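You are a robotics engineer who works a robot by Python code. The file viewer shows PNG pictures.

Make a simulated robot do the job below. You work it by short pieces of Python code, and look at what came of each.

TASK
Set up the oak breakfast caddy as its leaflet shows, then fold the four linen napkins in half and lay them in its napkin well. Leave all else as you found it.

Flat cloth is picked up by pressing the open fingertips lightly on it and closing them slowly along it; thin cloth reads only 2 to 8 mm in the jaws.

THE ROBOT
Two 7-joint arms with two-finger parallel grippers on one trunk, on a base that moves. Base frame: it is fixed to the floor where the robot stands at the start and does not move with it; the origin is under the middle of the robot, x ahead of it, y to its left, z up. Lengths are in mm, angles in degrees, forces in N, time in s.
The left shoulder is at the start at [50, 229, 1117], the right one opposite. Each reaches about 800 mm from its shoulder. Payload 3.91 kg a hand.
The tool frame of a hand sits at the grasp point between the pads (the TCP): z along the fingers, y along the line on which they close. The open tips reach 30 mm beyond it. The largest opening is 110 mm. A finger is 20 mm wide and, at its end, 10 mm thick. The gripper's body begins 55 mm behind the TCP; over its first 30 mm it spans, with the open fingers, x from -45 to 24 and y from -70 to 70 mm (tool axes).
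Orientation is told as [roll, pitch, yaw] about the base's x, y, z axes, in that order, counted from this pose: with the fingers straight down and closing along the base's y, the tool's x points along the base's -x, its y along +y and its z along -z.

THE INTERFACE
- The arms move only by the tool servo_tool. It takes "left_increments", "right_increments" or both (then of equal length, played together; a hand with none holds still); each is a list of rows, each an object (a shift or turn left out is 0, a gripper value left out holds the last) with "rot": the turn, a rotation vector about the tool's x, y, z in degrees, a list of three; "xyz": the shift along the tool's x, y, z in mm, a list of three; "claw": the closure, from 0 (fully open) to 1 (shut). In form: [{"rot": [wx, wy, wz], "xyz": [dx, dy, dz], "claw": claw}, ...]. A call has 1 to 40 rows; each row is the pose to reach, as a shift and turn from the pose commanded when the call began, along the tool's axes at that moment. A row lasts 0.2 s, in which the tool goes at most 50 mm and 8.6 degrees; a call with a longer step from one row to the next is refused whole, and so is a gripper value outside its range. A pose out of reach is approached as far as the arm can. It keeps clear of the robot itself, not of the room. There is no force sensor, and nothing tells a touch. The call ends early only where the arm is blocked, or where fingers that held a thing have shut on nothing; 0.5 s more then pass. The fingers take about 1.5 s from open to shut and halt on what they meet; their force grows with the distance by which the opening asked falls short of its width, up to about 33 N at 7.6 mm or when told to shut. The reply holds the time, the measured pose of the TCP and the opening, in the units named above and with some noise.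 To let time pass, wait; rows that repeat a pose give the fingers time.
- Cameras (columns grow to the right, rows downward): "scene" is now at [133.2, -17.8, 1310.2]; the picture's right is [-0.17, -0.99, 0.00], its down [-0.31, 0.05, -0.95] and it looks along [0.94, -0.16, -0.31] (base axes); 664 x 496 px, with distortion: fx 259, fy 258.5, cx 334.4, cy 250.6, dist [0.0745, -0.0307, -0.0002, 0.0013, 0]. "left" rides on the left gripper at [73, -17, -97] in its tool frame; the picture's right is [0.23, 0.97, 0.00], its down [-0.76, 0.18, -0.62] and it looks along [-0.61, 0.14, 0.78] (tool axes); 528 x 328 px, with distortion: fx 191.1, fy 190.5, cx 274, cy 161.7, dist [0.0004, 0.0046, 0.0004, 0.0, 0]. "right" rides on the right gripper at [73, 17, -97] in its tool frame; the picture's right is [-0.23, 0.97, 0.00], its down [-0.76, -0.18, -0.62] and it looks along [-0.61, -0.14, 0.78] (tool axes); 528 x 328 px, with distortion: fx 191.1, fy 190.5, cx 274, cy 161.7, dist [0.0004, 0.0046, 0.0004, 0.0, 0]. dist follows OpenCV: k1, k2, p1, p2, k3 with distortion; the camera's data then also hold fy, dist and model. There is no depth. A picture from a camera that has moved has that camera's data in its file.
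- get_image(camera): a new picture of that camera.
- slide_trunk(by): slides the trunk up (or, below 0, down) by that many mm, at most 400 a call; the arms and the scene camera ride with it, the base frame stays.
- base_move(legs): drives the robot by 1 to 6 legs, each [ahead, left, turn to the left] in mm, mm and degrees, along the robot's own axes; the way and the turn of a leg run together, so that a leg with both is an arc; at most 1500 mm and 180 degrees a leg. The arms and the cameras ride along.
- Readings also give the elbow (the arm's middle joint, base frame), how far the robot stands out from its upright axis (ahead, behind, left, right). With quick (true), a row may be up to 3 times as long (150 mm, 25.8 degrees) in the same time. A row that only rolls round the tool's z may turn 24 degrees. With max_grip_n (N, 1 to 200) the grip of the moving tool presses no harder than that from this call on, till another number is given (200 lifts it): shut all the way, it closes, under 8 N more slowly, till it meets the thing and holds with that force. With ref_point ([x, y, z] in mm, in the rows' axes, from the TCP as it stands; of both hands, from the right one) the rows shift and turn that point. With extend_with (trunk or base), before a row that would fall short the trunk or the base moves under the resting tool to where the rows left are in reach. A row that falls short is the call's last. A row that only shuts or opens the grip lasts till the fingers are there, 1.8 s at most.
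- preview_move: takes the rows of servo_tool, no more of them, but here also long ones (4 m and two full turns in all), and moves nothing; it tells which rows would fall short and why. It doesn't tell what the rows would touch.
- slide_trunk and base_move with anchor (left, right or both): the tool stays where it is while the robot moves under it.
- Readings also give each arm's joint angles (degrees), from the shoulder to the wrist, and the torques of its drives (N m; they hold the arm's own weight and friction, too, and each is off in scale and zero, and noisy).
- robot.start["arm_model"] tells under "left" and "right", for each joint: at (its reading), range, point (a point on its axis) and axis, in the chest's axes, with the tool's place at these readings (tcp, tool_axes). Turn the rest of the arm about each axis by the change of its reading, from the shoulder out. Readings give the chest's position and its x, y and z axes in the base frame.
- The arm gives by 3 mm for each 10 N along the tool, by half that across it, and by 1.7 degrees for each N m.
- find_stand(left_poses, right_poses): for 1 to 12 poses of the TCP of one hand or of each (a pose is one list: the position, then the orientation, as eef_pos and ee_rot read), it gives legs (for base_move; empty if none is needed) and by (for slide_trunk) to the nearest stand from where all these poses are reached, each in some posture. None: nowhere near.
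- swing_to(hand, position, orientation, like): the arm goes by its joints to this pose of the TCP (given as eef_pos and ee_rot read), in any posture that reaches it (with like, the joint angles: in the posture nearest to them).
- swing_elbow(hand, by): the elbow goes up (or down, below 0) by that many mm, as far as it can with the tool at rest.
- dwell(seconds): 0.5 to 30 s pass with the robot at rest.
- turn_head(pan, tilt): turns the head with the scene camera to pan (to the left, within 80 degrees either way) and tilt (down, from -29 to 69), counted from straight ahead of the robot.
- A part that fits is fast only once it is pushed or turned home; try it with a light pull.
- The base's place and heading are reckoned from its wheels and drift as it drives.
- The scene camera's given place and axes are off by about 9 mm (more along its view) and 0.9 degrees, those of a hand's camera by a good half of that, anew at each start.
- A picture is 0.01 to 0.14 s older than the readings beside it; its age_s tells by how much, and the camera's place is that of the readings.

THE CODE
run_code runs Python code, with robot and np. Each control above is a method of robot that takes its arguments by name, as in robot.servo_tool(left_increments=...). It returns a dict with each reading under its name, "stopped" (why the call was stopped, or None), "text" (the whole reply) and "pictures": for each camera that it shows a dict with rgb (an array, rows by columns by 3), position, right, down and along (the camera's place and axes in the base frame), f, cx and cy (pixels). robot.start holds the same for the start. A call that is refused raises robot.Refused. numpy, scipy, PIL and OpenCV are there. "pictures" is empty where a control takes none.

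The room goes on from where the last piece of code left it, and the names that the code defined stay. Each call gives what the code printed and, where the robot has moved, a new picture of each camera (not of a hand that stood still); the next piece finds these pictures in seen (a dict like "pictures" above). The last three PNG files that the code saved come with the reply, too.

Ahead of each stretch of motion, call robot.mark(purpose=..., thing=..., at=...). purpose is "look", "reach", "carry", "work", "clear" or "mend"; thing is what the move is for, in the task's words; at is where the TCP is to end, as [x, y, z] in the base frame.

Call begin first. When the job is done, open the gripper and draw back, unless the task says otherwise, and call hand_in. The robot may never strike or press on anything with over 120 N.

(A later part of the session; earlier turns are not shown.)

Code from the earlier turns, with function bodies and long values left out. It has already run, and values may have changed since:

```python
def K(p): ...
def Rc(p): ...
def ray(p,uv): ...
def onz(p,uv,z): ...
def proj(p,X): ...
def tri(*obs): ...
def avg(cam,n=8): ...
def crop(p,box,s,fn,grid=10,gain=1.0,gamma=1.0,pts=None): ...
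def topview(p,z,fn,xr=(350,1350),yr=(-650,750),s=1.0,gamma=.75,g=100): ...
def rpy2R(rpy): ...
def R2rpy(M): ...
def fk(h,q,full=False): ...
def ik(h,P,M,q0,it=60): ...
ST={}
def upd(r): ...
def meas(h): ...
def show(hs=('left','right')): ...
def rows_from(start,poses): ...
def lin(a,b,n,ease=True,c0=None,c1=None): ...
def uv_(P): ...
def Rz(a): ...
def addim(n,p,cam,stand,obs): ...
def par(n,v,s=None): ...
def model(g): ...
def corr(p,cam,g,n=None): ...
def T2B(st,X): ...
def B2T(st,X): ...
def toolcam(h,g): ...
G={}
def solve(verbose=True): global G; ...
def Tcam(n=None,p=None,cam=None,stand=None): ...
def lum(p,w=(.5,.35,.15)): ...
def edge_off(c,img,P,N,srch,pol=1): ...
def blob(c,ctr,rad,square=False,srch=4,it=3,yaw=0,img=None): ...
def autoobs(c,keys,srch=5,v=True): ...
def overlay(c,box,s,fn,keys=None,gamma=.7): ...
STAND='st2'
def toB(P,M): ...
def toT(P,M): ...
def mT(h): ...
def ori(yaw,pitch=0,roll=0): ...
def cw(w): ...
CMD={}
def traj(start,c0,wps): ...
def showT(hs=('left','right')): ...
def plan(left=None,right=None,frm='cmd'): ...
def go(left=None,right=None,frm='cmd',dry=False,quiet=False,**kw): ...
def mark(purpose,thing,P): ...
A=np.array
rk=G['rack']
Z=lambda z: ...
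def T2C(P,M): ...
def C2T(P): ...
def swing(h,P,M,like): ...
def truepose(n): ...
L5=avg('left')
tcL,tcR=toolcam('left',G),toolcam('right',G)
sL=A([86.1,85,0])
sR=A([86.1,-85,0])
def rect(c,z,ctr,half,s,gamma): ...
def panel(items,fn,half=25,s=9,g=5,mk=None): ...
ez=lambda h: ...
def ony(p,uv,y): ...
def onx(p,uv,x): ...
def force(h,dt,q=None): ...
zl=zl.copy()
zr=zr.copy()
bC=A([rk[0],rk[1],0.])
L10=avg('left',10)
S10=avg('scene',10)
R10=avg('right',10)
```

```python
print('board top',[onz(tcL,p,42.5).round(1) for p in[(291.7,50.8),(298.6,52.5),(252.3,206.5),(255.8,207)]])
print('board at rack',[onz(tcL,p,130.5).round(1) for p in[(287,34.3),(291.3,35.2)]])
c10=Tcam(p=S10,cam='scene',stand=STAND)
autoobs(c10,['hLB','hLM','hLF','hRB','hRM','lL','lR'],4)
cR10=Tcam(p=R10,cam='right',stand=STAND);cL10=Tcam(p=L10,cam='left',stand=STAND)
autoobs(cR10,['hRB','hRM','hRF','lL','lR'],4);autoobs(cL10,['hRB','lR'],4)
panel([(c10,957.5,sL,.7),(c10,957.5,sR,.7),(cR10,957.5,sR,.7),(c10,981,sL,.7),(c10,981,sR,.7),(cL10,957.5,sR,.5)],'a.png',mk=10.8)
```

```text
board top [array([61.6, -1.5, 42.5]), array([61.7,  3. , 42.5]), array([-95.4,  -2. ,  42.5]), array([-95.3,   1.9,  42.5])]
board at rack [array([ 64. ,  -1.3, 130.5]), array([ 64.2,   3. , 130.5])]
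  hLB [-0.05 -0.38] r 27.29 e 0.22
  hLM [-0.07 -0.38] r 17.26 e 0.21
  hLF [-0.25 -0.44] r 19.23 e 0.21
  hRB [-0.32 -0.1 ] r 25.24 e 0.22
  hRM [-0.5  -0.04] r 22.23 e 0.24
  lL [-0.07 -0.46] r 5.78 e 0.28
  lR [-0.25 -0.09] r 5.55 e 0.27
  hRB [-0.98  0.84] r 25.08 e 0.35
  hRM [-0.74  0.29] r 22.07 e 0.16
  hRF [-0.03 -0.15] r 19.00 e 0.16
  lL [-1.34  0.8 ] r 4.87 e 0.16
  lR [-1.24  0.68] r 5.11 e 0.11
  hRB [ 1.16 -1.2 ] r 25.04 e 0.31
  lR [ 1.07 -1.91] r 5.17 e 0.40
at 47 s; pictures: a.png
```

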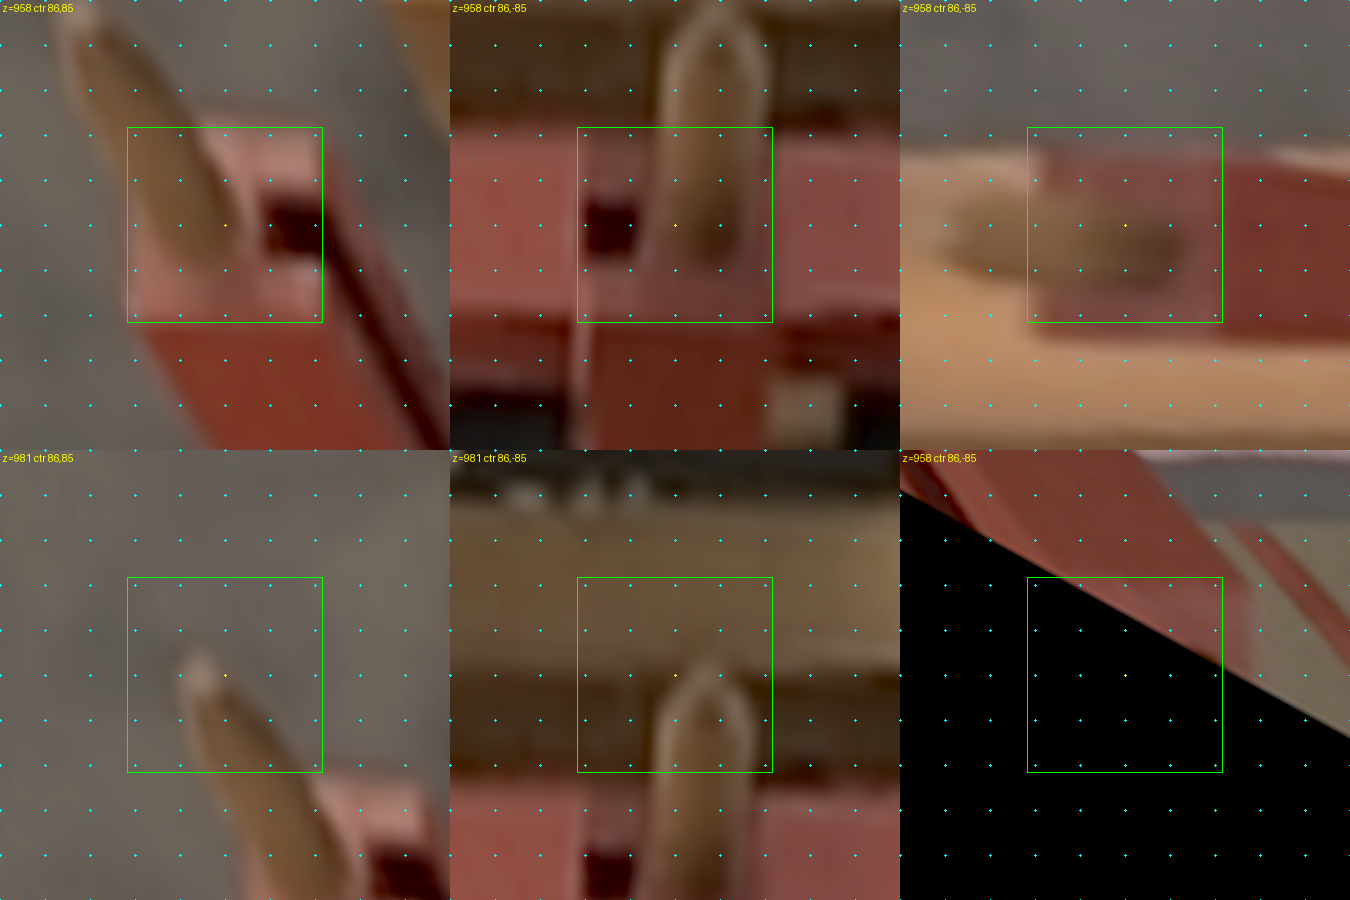

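```python
gB=CMD['left'][0]+A([.6,0,0]);gB[2]=906
mark('reach','chalkboard',gB)
r=go(left=[(gB,None,cw(20),4),(None,None,1,1)])
if 2<ST['left_gripper_width']<8:
    mark('carry','chalkboard',A([87.8,14.6,1064]))
    r=go(left=[(gB+Z(45),None,None,3),(A([200,-12,1062]),None,None,5),(A([130,10,1082]),ori(-90),None,3),(A([87.6,14.6,1076]),None,None,3),(A([87.6,14.6,1066]),None,None,2)])
L11=avg('left',10);S11=avg('scene',10);R11=avg('right',10)
crop(L11,(200,0,350,220),5,'a.png',gamma=.5);crop(S11,(180,130,390,300),6.5,'c.png',gamma=.7);crop(R11,(230,110,360,200),9,'b.png',gamma=.7)
```

```text
t 49.2 stopped None chest z 1116.6
left [274.4 -36.8 905.4] [  0.    0.  -90.5] w 4.4 err [ 0.5  0.3 -0.6] [0.  0.  0.1] 
   q [90.7, 5.8, -96.6, 50.4, 94.7, -85.4, -45.7] tq [17.32, 0.35, 4.95, -0.53, -0.05, -0.15, 0.07]
t 52.7 stopped None chest z 1116.6
left [  87.7   15.  1066.4] [  0.   -0.1 -90. ] w 4.4 err [0.1 0.4 0.4] [-0.1 -0.   0. ] 
   q [110.5, 32.3, -88.6, 105.6, 110.2, -96.9, -14.8] tq [11.67, 0.76, 5.7, -1.59, -0.17, 0.01, 0.11]
at 53 s; pictures: scene, left, a.png, c.png, b.png
```

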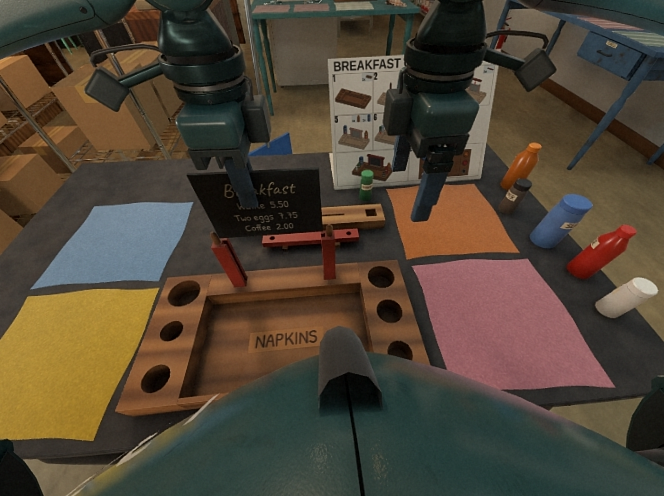

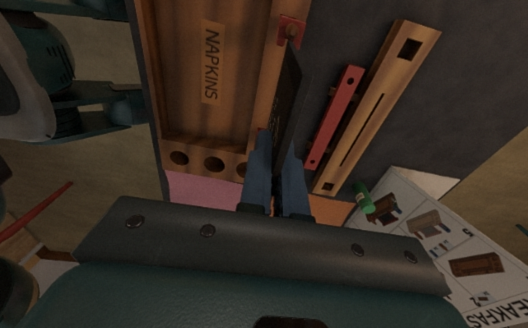

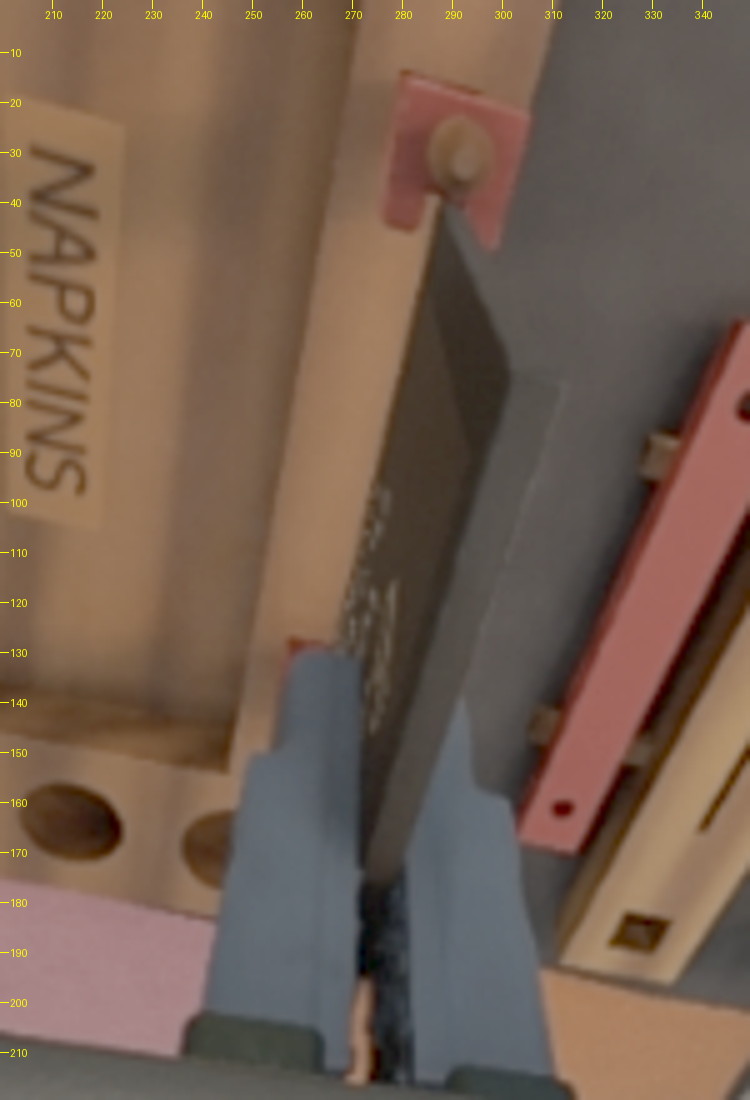

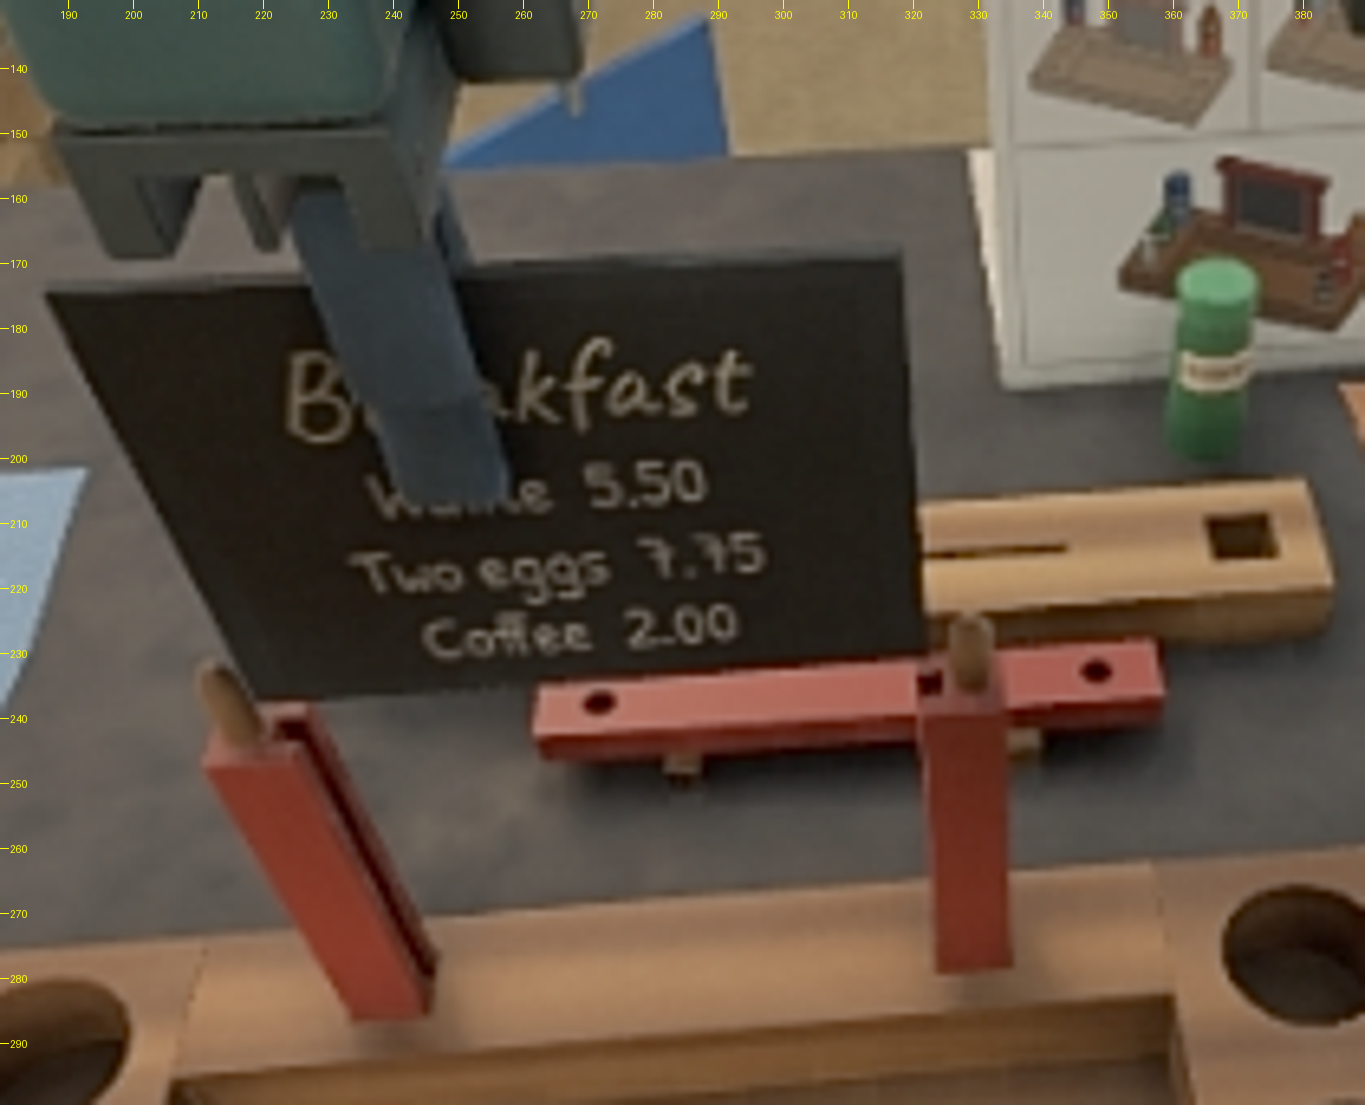

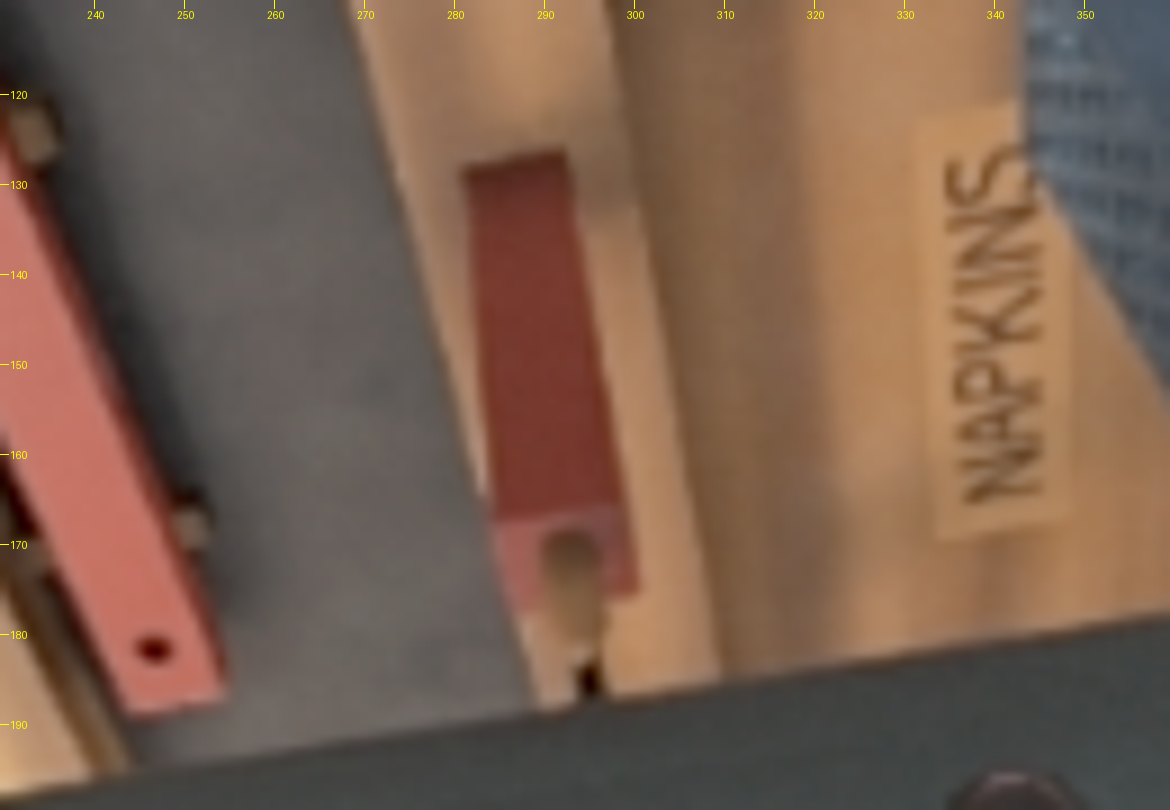

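```python
c11=Tcam(p=S11,cam='scene',stand=STAND);cL11=Tcam(p=L11,cam='left',stand=STAND);cR11=Tcam(p=R11,cam='right',stand=STAND)
print('scene corners on u=84',[onx(c11,p,84).round(1) for p in[(186.3,174.8),(318.3,169.3),(322.3,230.2),(218.8,237.5)]])
print('L cam post top',[onz(cL11,p,957.5).round(1) for p in[(279.8,14.3),(305.7,22.5),(275.7,45),(298.6,49.7),(283,46),(284.8,38.5)]])
print('L cam board bottom',[onz(cL11,p,968).round(1) for p in[(287.5,41),(278,86),(268,125)]],'R post outer near',onz(cL11,(257,127),957.5).round(1))
print('R cam',[onz(cR11,p,957.5).round(1) for p in[(284,167.7),(298.3,165.5),(300.5,175.5)]],onz(cR11,(294.7,183),968).round(1))
panel([(cL11,957.5,sL,.45),(cL11,968,sL,.45),(cL11,957.5,sR,.45),(cR11,968,sR,.7)],'a.png',mk=10.8)
```

```text
scene corners on u=84 [array([  84. ,   79.1, 1080.5]), array([  84. ,  -78.1, 1078.9]), array([ 84. , -77.9, 970.1]), array([ 84. ,  80.7, 969.9])]
L cam post top [array([ 75.3,  92.5, 957.5]), array([ 98.4,  92.1, 957.5]), array([ 77. ,  70.1, 957.5]), array([ 98.6,  71.2, 957.5]), array([ 83.7,  70.8, 957.5]), array([ 83.9,  76.8, 957.5])]
L cam board bottom [array([ 86. ,  76.4, 968. ]), array([ 86.9,  38.1, 968. ]), array([ 86. ,  -5.6, 968. ])] R post outer near [ 74.5 -16.5 957.5]
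R cam [array([ 94.2, -95.2, 957.5]), array([ 74. , -94.6, 957.5]), array([ 73.8, -75.1, 957.5])] [ 83.7 -72.4 968. ]
at 53 s; pictures: a.png
```

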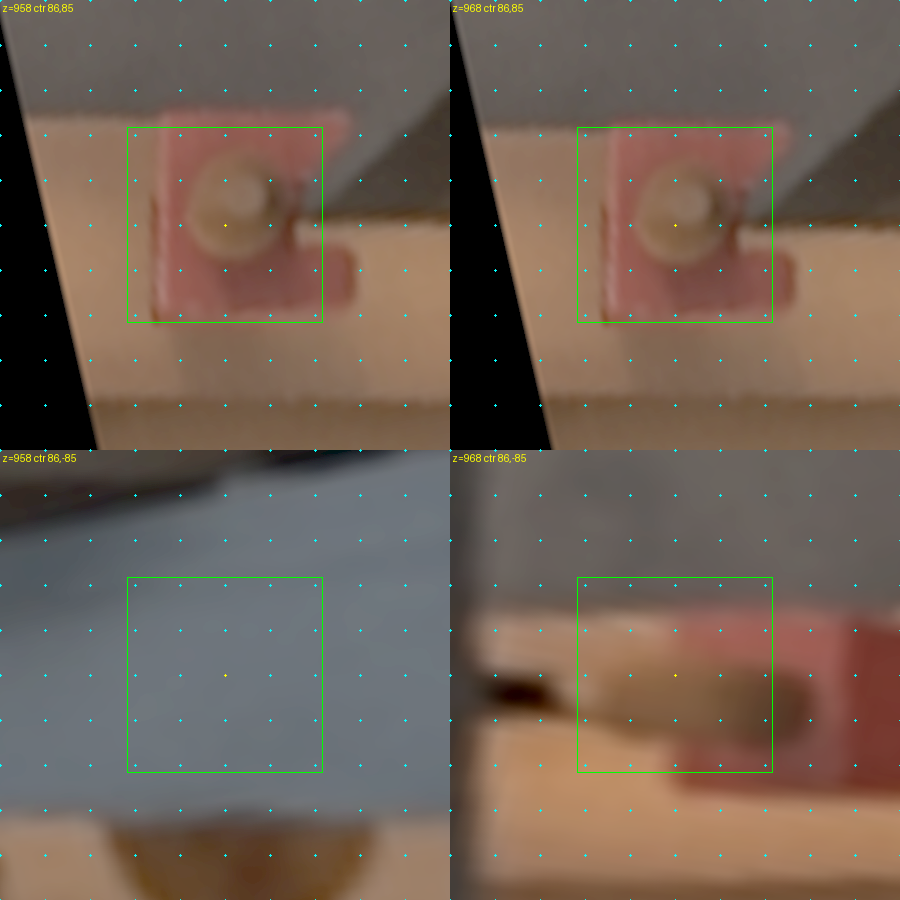

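```python
P=CMD['left'][0]+A([-.2,-1.3,0])
mark('work','chalkboard',A([P[0],P[1],940]))
r=go(left=[(P+Z(-6),ori(-89.75),None,2),(P+Z(-24),None,None,3)])
if ez('left')<2:
    r=go(left=[(A([P[0],P[1],950]),None,None,7),(A([P[0],P[1],937]),None,None,3)])
S12=avg('scene',6);crop(S12,(180,180,390,310),6.5,'c.png',gamma=.7)
```

```text
t 54.1 stopped None chest z 1116.6
left [  87.5   13.3 1041.8] [  0.   -0.1 -90. ] w 4.4 err [ 0.1 -0.  -0.2] [-0.1 -0.  -0.2] 
   q [108.0, 32.6, -89.8, 107.5, 107.6, -94.7, -13.9] tq [11.81, 0.81, 5.7, -1.36, -0.15, 0.0, 0.12]
t 56.3 stopped None chest z 1117.6
left [ 87.4  13.6 941.1] [  0.4  -0.1 -89.9] w 4.4 err [0.  0.3 4.1] [-0.1 -0.4 -0.1] 
   q [98.1, 33.4, -96.8, 111.8, 95.1, -85.2, -11.7] tq [8.18, -0.21, 3.09, 0.06, -0.04, 0.24, 0.11]
at 56 s; pictures: scene, left, c.png
```

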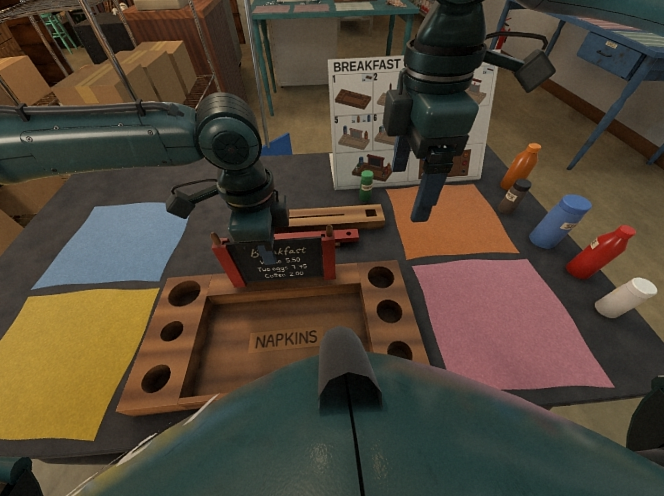

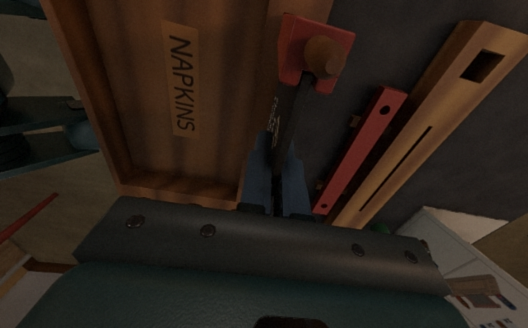

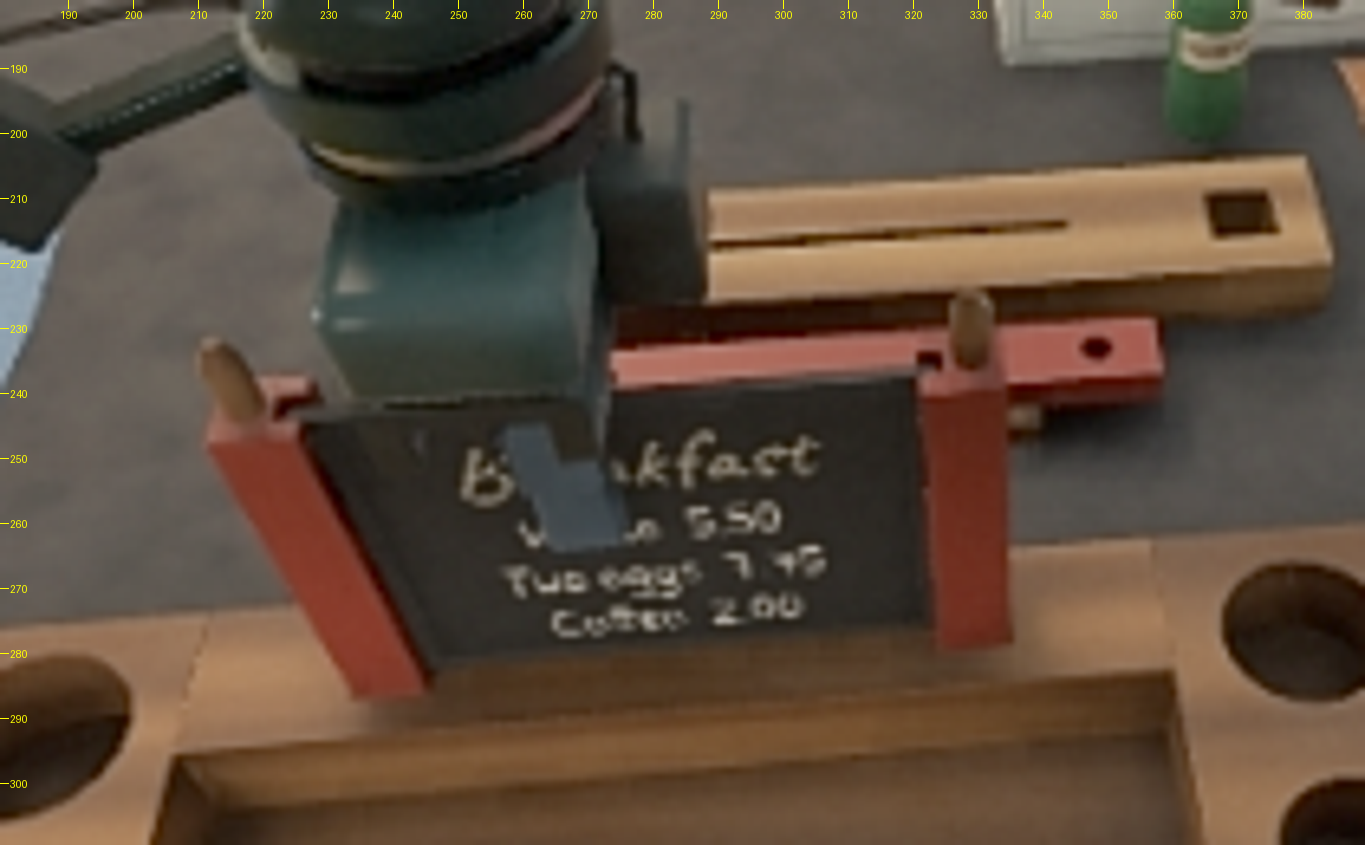

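```python
print('finger profile (w=43.5)',[onx(tcL,p,9.5).round(1) for p in[(245,126),(233,124),(225.5,144),(217.5,145),(196,194)]])
c=Tcam('L4');print('rail top',[onz(c,p,827.3).round(1) for p in[(251.7,109),(267,112),(238.3,189),(249.6,190.7)]])
c=Tcam('S5');print('rail front bottom',onx(c,(262.6,246.7),197).round(1),onx(c,(358,240),196).round(1))
print('L5 rail end',[onz(Tcam(p=L5,cam='left',stand=STAND),p,827.3).round(1) for p in[(203.3,121.7),(228.5,126.5)]],ony(Tcam(p=L5,cam='left',stand=STAND),(207,116.7),56).round(1))
print(model(G)['lL'],model(G)['lR'])
```

```text
finger profile (w=43.5) [array([  9.5, -22.5,  29.9]), array([  9.5, -31. ,  29.2]), array([  9.5, -30.8,   2.7]), array([  9.5, -35. ,   0. ]), array([  9.5, -34.7, -39. ])]
rail top [array([195.6,  59.8, 827.3]), array([224.7,  60.2, 827.3]), array([ 192.8, -160.1,  827.3]), array([ 221.9, -159.8,  827.3])]
rail front bottom [197.   59.7 813.3] [ 196.  -160.5  813.1]
L5 rail end [array([197.7,  58.3, 827.3]), array([227.3,  58.4, 827.3])] [196.8  56.  808.9]
[210.02285905  37.27732972 827.34886689] [ 208.22057078 -138.30341804  827.34886689]
at 56 s; pictures: none, as the robot has not moved
```

```python
print(CMD['left'][0],ST['time'])
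P=CMD['left'][0].copy()
rc=A([G['rail'][0],G['rail'][1],0]);gRl=rc+A([1.2,18.5,0])
mark('reach','top rail',gRl+Z(836))
r=go(left=[(A([P[0],P[1],940.5]),None,None,1),(None,None,cw(34),2),(A([P[0],P[1],1005]),None,None,3),(A([165,-12,1008]),ori(-90.3),cw(42),3),(gRl+Z(945),ori(-90.6),None,3),(gRl+Z(868),None,cw(40),4)])
L13=avg('left',8);S13=avg('scene',8)
crop(L13,(190,0,380,230),5,'a.png',gamma=.5);crop(S13,(180,170,390,310),6.5,'c.png',gamma=.7)
```

```text
[ 87.4  13.3 937. ] 56.3
t 60.3 stopped None chest z 1115.0
left [210.1 -32.2 867.4] [  0.1   0.1 -90.4] w 39.4 err [-0.2 -0.2 -0.6] [ 0.1 -0.1  0.2] 
   q [89.5, 15.4, -100.2, 74.6, 92.2, -80.0, -31.0] tq [15.06, 1.02, 5.42, 0.19, -0.17, 0.0, 0.14]
at 60 s; pictures: scene, left, a.png, c.png
```

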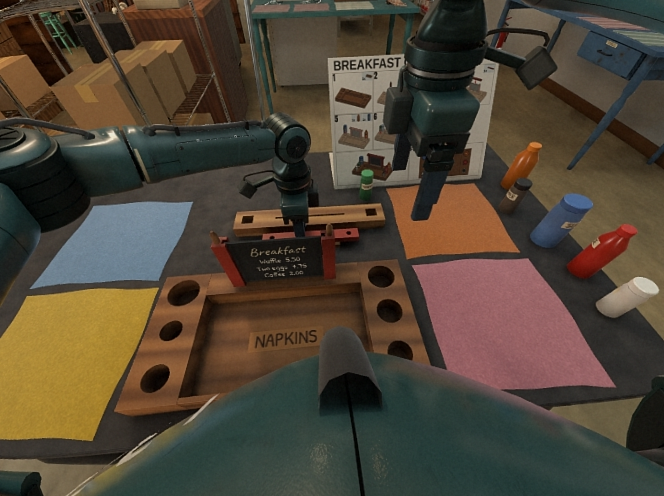

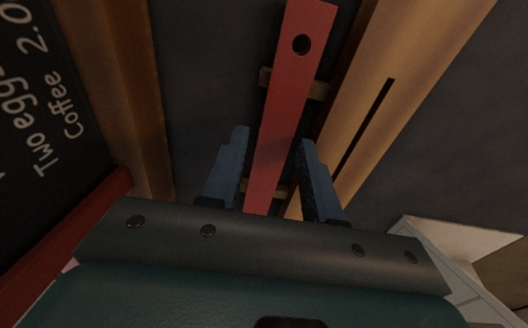

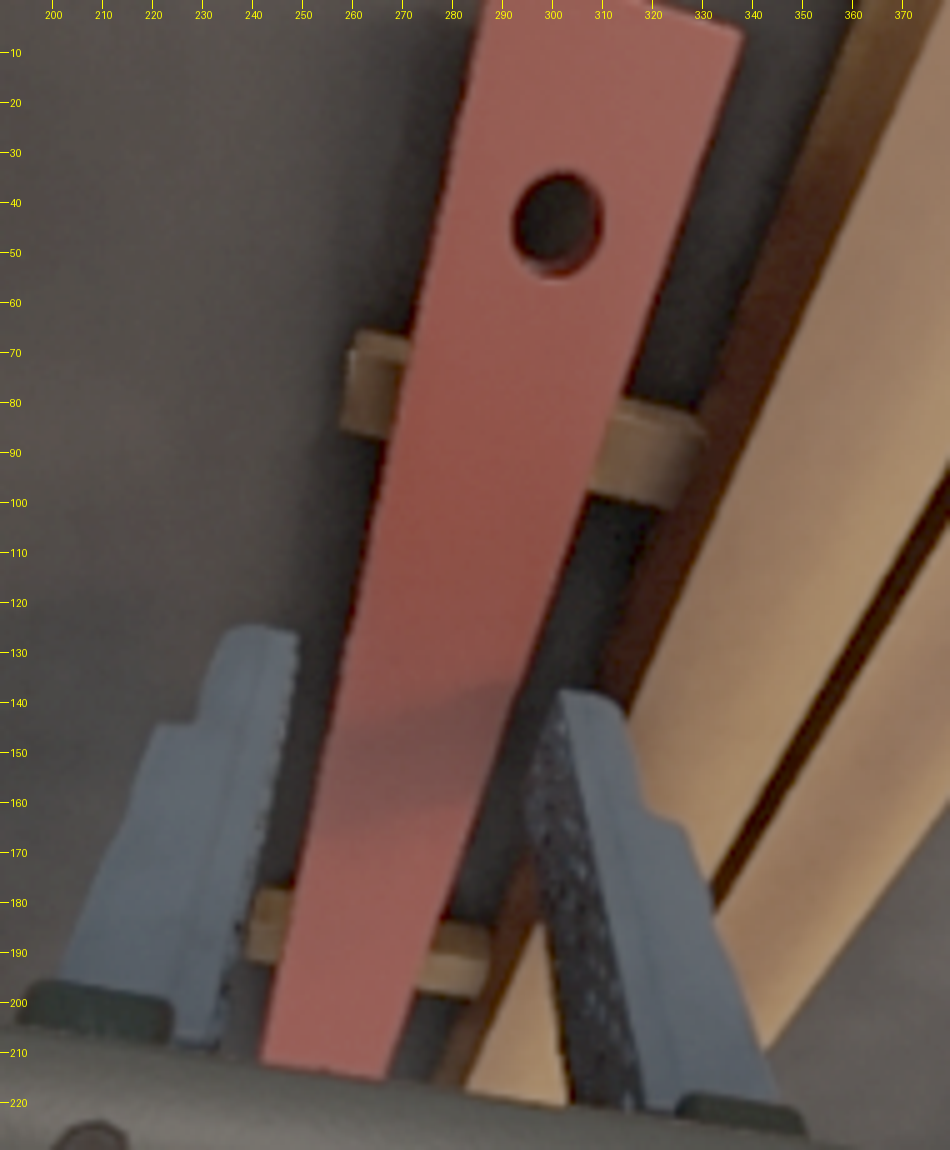

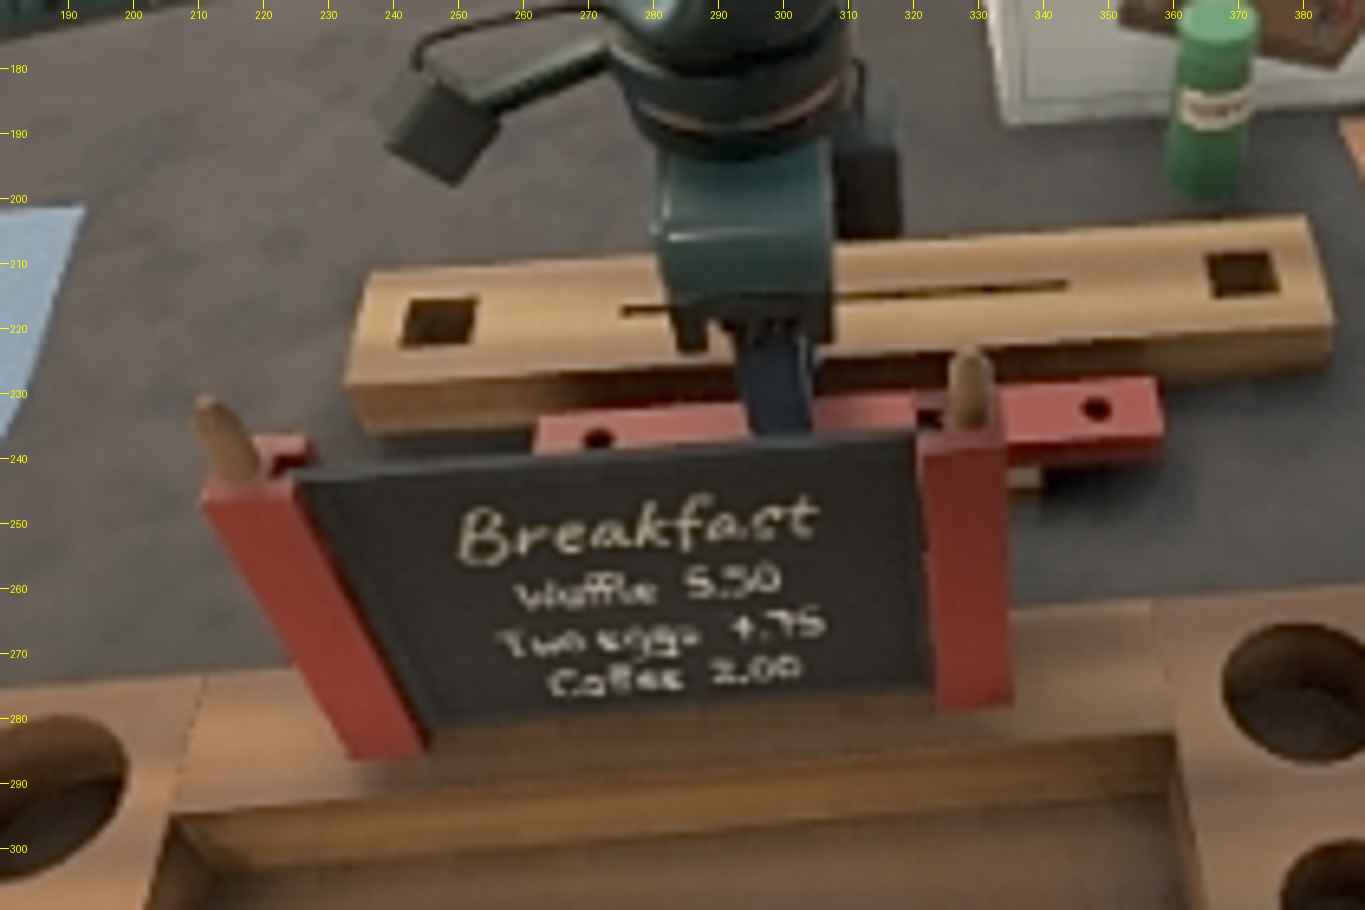

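```python
zz=867.4-1-827.3
print('rail edges',[onz(tcL,p,zz).round(1) for p in[(286.7,0),(338,6.3),(241.5,211.5),(266.3,215.4)]],'hole',onz(tcL,(301,44.4),zz).round(1))
print('rack near edge',[onz(tcL,p,zz-2.6).round(1) for p in[(378,0),(282,217)]])
print(ST['time'],CMD['left'][0])
```

```text
rail edges [array([ 84.3, -11. ,  39.1]), array([87.9, 16.8, 39.1]), array([-102.6,  -12.8,   39.1]), array([-103. ,   15.7,   39.1])] hole [66.5  2.7 39.1]
rack near edge [array([94.6, 35.5, 36.5]), array([-98.2,  32.9,  36.5])]
60.3 [210.32171492 -32.01304416 868.        ]
at 60 s; pictures: none, as the robot has not moved
```

```python
g=CMD['left'][0]+A([2.1,0,0]);g[2]=837.5
mark('reach','top rail',g)
r=go(left=[(g+Z(20),ori(-90.9),None,2),(g,None,cw(37),2),(None,None,1,1)])
if 24<ST['left_gripper_width']<32:
    mark('carry','top rail',A([87.3,18.2,1009]))
    r=go(left=[(g+Z(60),None,None,3),(A([190,-20,1005]),None,None,4),(A([125,5,1026]),ori(-89.9),None,3),(A([87.3,18.2,1020]),None,None,3),(A([87.3,18.2,1010]),None,None,2)])
L14=avg('left',10);S14=avg('scene',10);R14=avg('right',10)
crop(L14,(240,0,370,130),7,'a.png',gamma=.5);crop(S14,(180,190,370,290),7,'c.png',gamma=.7);crop(R14,(240,130,350,200),10,'b.png',gamma=.7)
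```

```text
t 62.0 stopped None chest z 1115.0
left [212.5 -31.5 837.5] [  0.1   0.2 -90.8] w 26.9 err [0.1 0.5 0. ] [ 0.2 -0.1  0.1] 
   q [86.4, 14.5, -101.0, 72.3, 90.1, -77.7, -32.4] tq [14.95, 0.69, 5.34, 0.11, -0.11, -0.09, 0.12]
t 65.3 stopped None chest z 1116.6
left [  87.7   18.1 1010.3] [ -0.2   0.1 -90. ] w 26.9 err [ 0.4 -0.1  0.3] [ 0.1  0.2 -0.1] 
   q [105.0, 33.8, -91.8, 109.6, 104.1, -92.1, -13.7] tq [11.64, 0.82, 5.68, -0.92, -0.19, 0.02, 0.11]
at 65 s; pictures: scene, left, a.png, c.png, b.png
```

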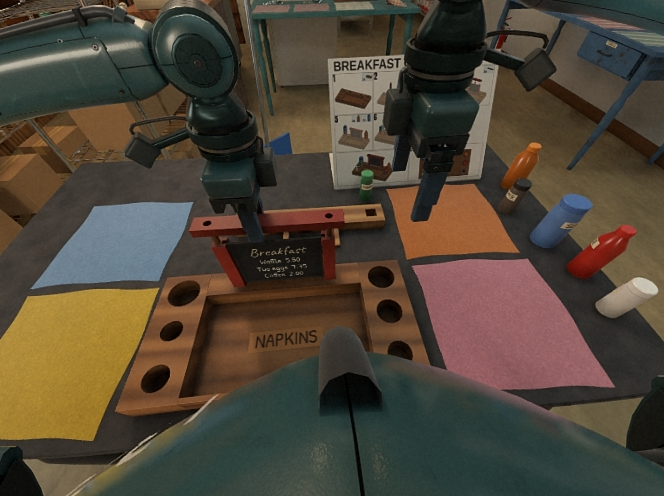

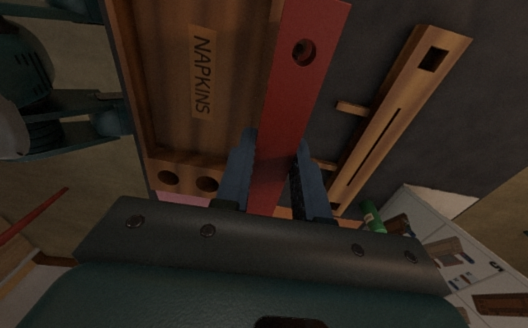

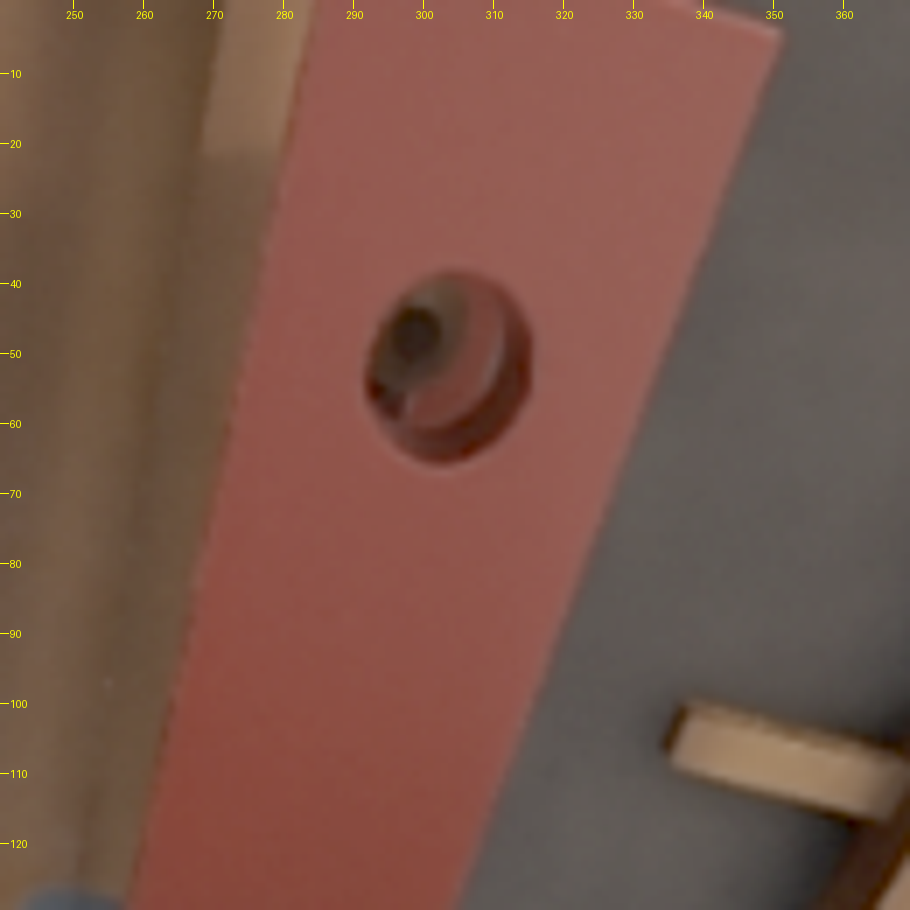

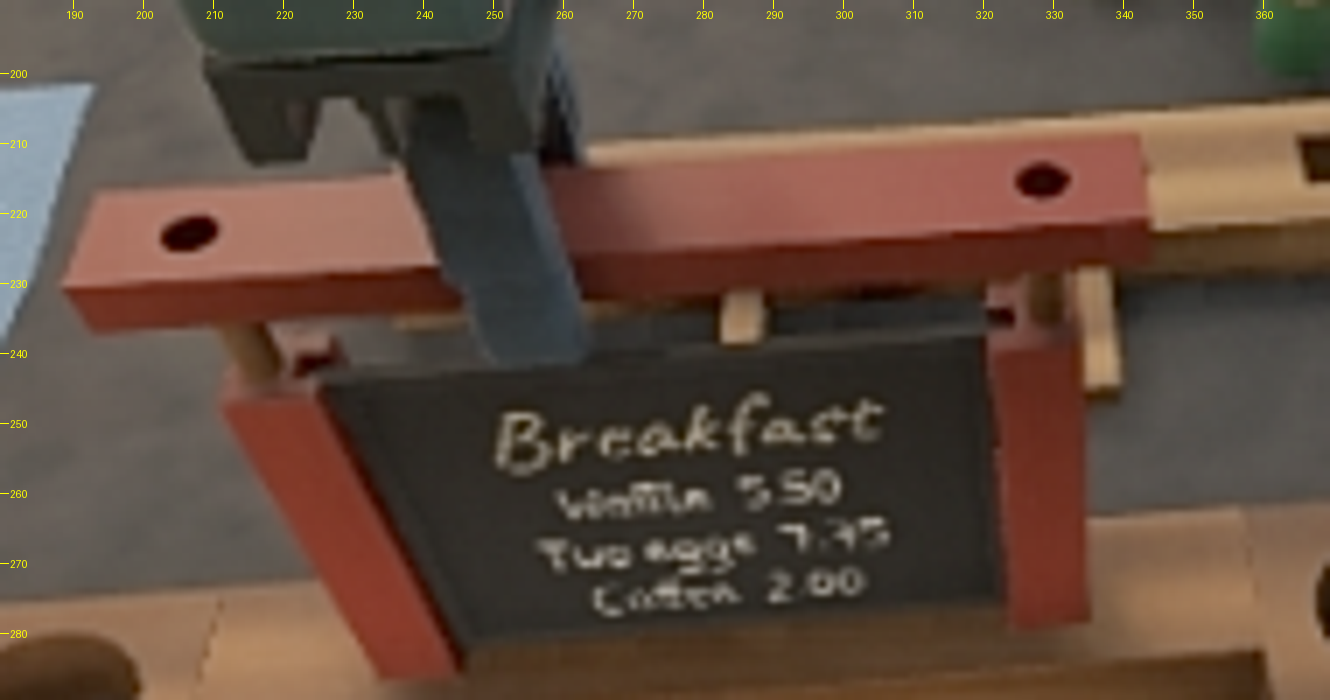

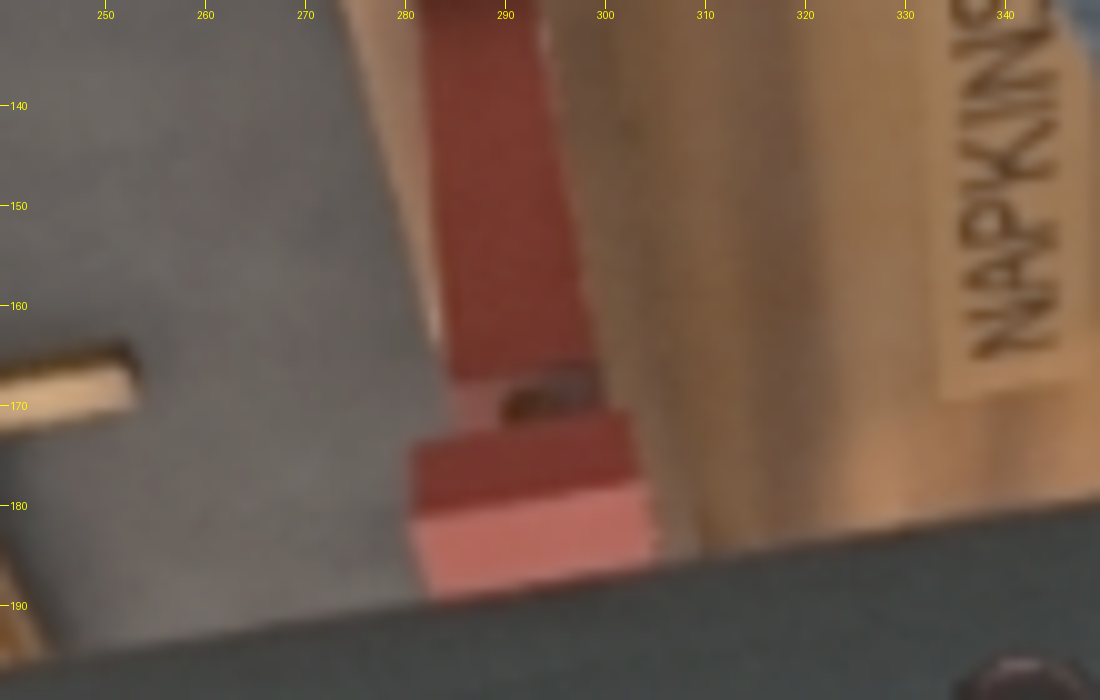

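```python
c14=Tcam(p=S14,cam='scene',stand=STAND);cL14=Tcam(p=L14,cam='left',stand=STAND);cR14=Tcam(p=R14,cam='right',stand=STAND)
zt_=1001.3
print('L cam hole top',onz(cL14,(303.5,52),zt_).round(2),'hole bottom',onz(cL14,(300.8,48.7),zt_-14).round(2),'dowel tip',onz(cL14,(298.7,47),981).round(2))
print('scene holes',[onz(c14,p,zt_).round(1) for p in[(206.4,222.7),(328.4,215.3)]])
print('R cam rail end',[onz(cR14,p,zt_).round(1) for p in[(280.6,181.4),(304,177.6)]],[onz(cR14,p,zt_-14).round(1) for p in[(280.7,174),(302.5,170.4)]],'post',[onz(cR14,p,957.5).round(1) for p in[(284.3,167.7),(299.3,165.5)]])
```

```text
L cam hole top [  88.39   84.64 1001.3 ] hole bottom [ 88.58  84.27 987.3 ] dowel tip [ 88.01  84.18 981.  ]
scene holes [array([  84.5,   86.8, 1001.3]), array([  83.4,  -88.4, 1001.3])]
R cam rail end [array([  96.8, -112.2, 1001.3]), array([  69.3, -112. , 1001.3])] [array([  96.5, -111.1,  987.3]), array([  69.5, -110.9,  987.3])] post [array([ 93.9, -95. , 957.5]), array([ 72.8, -94.2, 957.5])]
at 65 s; pictures: none, as the robot has not moved
```

```python
P=CMD['left'][0]+A([-.1,0,0])
mark('work','top rail',A([P[0],P[1],980]))
r=go(left=[(P+Z(-5),ori(-89.6),None,2),(A([P[0],P[1],990]),None,None,3),(A([P[0],P[1],974]),None,None,4)])
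S15=avg('scene',8);L15=avg('left',6);R15=avg('right',6)
crop(S15,(180,190,370,290),7,'c.png',gamma=.7);crop(L15,(240,0,370,130),5,'a.png',gamma=.5);crop(R15,(240,130,350,200),8,'b.png',gamma=.7)
```

```text
t 67.4 stopped None chest z 1116.9
left [ 87.6  17.7 983.2] [  0.2   0.  -89.5] w 26.9 err [ 0.4 -0.5  9.2] [ 0.  -0.2  0.1] 
   q [102.0, 34.0, -93.4, 110.9, 100.3, -89.6, -12.6] tq [4.44, -0.86, 0.11, -0.29, -0.37, 0.44, 0.12]
at 67 s; pictures: scene, left, c.png, a.png, b.png
```

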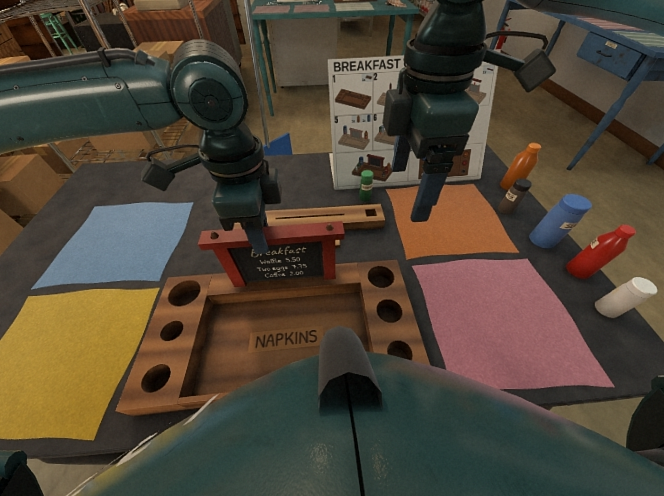

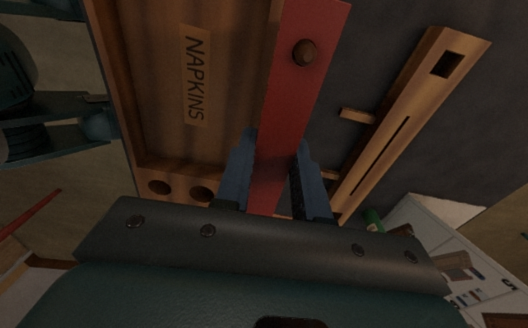

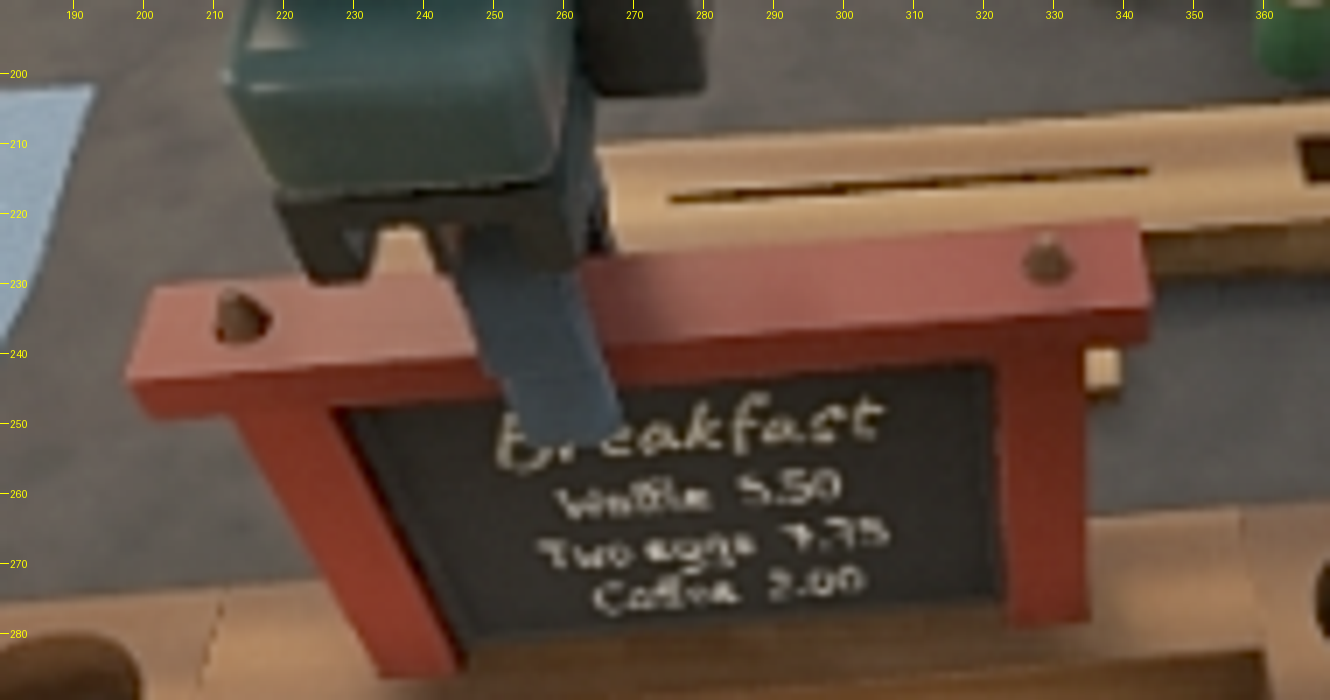

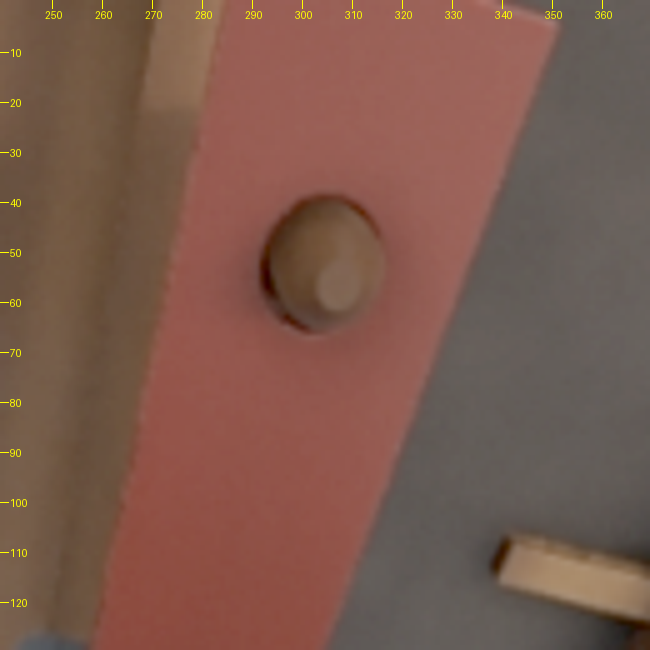

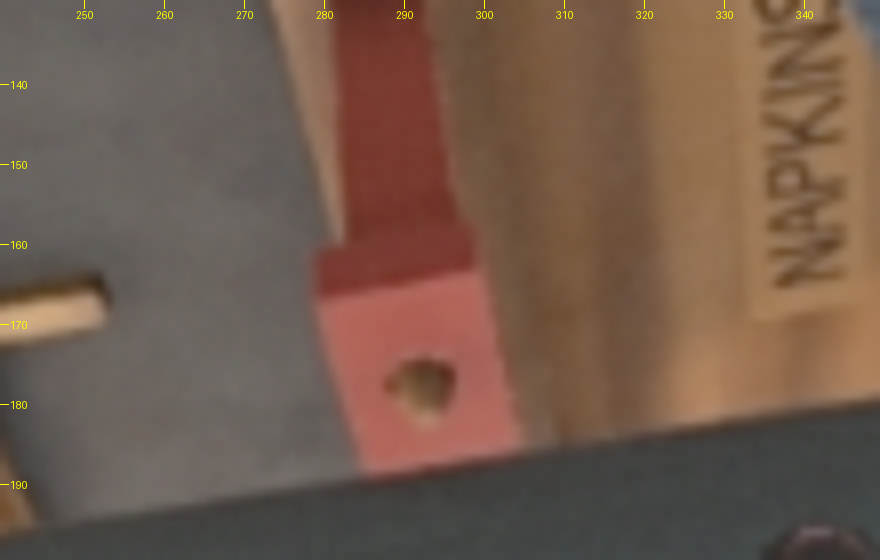

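```python
c15=Tcam(p=S15,cam='scene',stand=STAND);cR15=Tcam(p=R15,cam='right',stand=STAND)
print([onx(c15,p,71.7).round(1) for p in[(197.3,243.7),(201,249.5),(344,233.3),(343.6,238.5)]])
print('before',[onx(c14,p,71.7).round(1) for p in[(188.2,230.6),(192.5,237),(344,220.7),(343.6,227)]])
print('post front top edge before',[onx(c14,p,75.3).round(1) for p in[(210.8,246.6),(224.6,246),(321.5,239),(334.5,238.7)]])
print('R cam end',[ony(cR15,p,-110).round(1) for p in[(279,167),(278.6,160.6),(299.4,163.2),(298.3,157.6)]],'before',[ony(cR14,p,-110).round(1) for p in[(280.6,181.4),(280.7,174)]])
print(tri((c15,(344,233.3)),(cR15,(299.4,163.2))),tri((c15,(342.3,220.7)),(cR15,(279,167))))
```

```text
[array([ 71.7, 108.6, 972.2]), array([ 71.7, 108.7, 958.7]), array([  71.7, -111. ,  972.2]), array([  71.7, -110.6,  960.3])]
before [array([  71.7,  108.8, 1000.3]), array([ 71.7, 108.7, 987.1]), array([  71.7, -110.4,  999.3]), array([  71.7, -110. ,  986.3])]
post front top edge before [array([ 75.3,  94.3, 959.9]), array([ 75.3,  74.1, 959. ]), array([ 75.3, -75.6, 959.1]), array([ 75.3, -96.3, 957.6])]
R cam end [array([  97.7, -110. ,  972. ]), array([  98. , -110. ,  958.4]), array([  70.9, -110. ,  971.6]), array([  71.1, -110. ,  959.6])] before [array([  97.2, -110. ,  999. ]), array([  96.7, -110. ,  986. ])]
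(array([  70.9, -111. ,  972.9]), [0.1, 0.1]) (array([  97.6, -111.4,  974. ]), [0.3, 0.3])
at 67 s; pictures: none, as the robot has not moved
```

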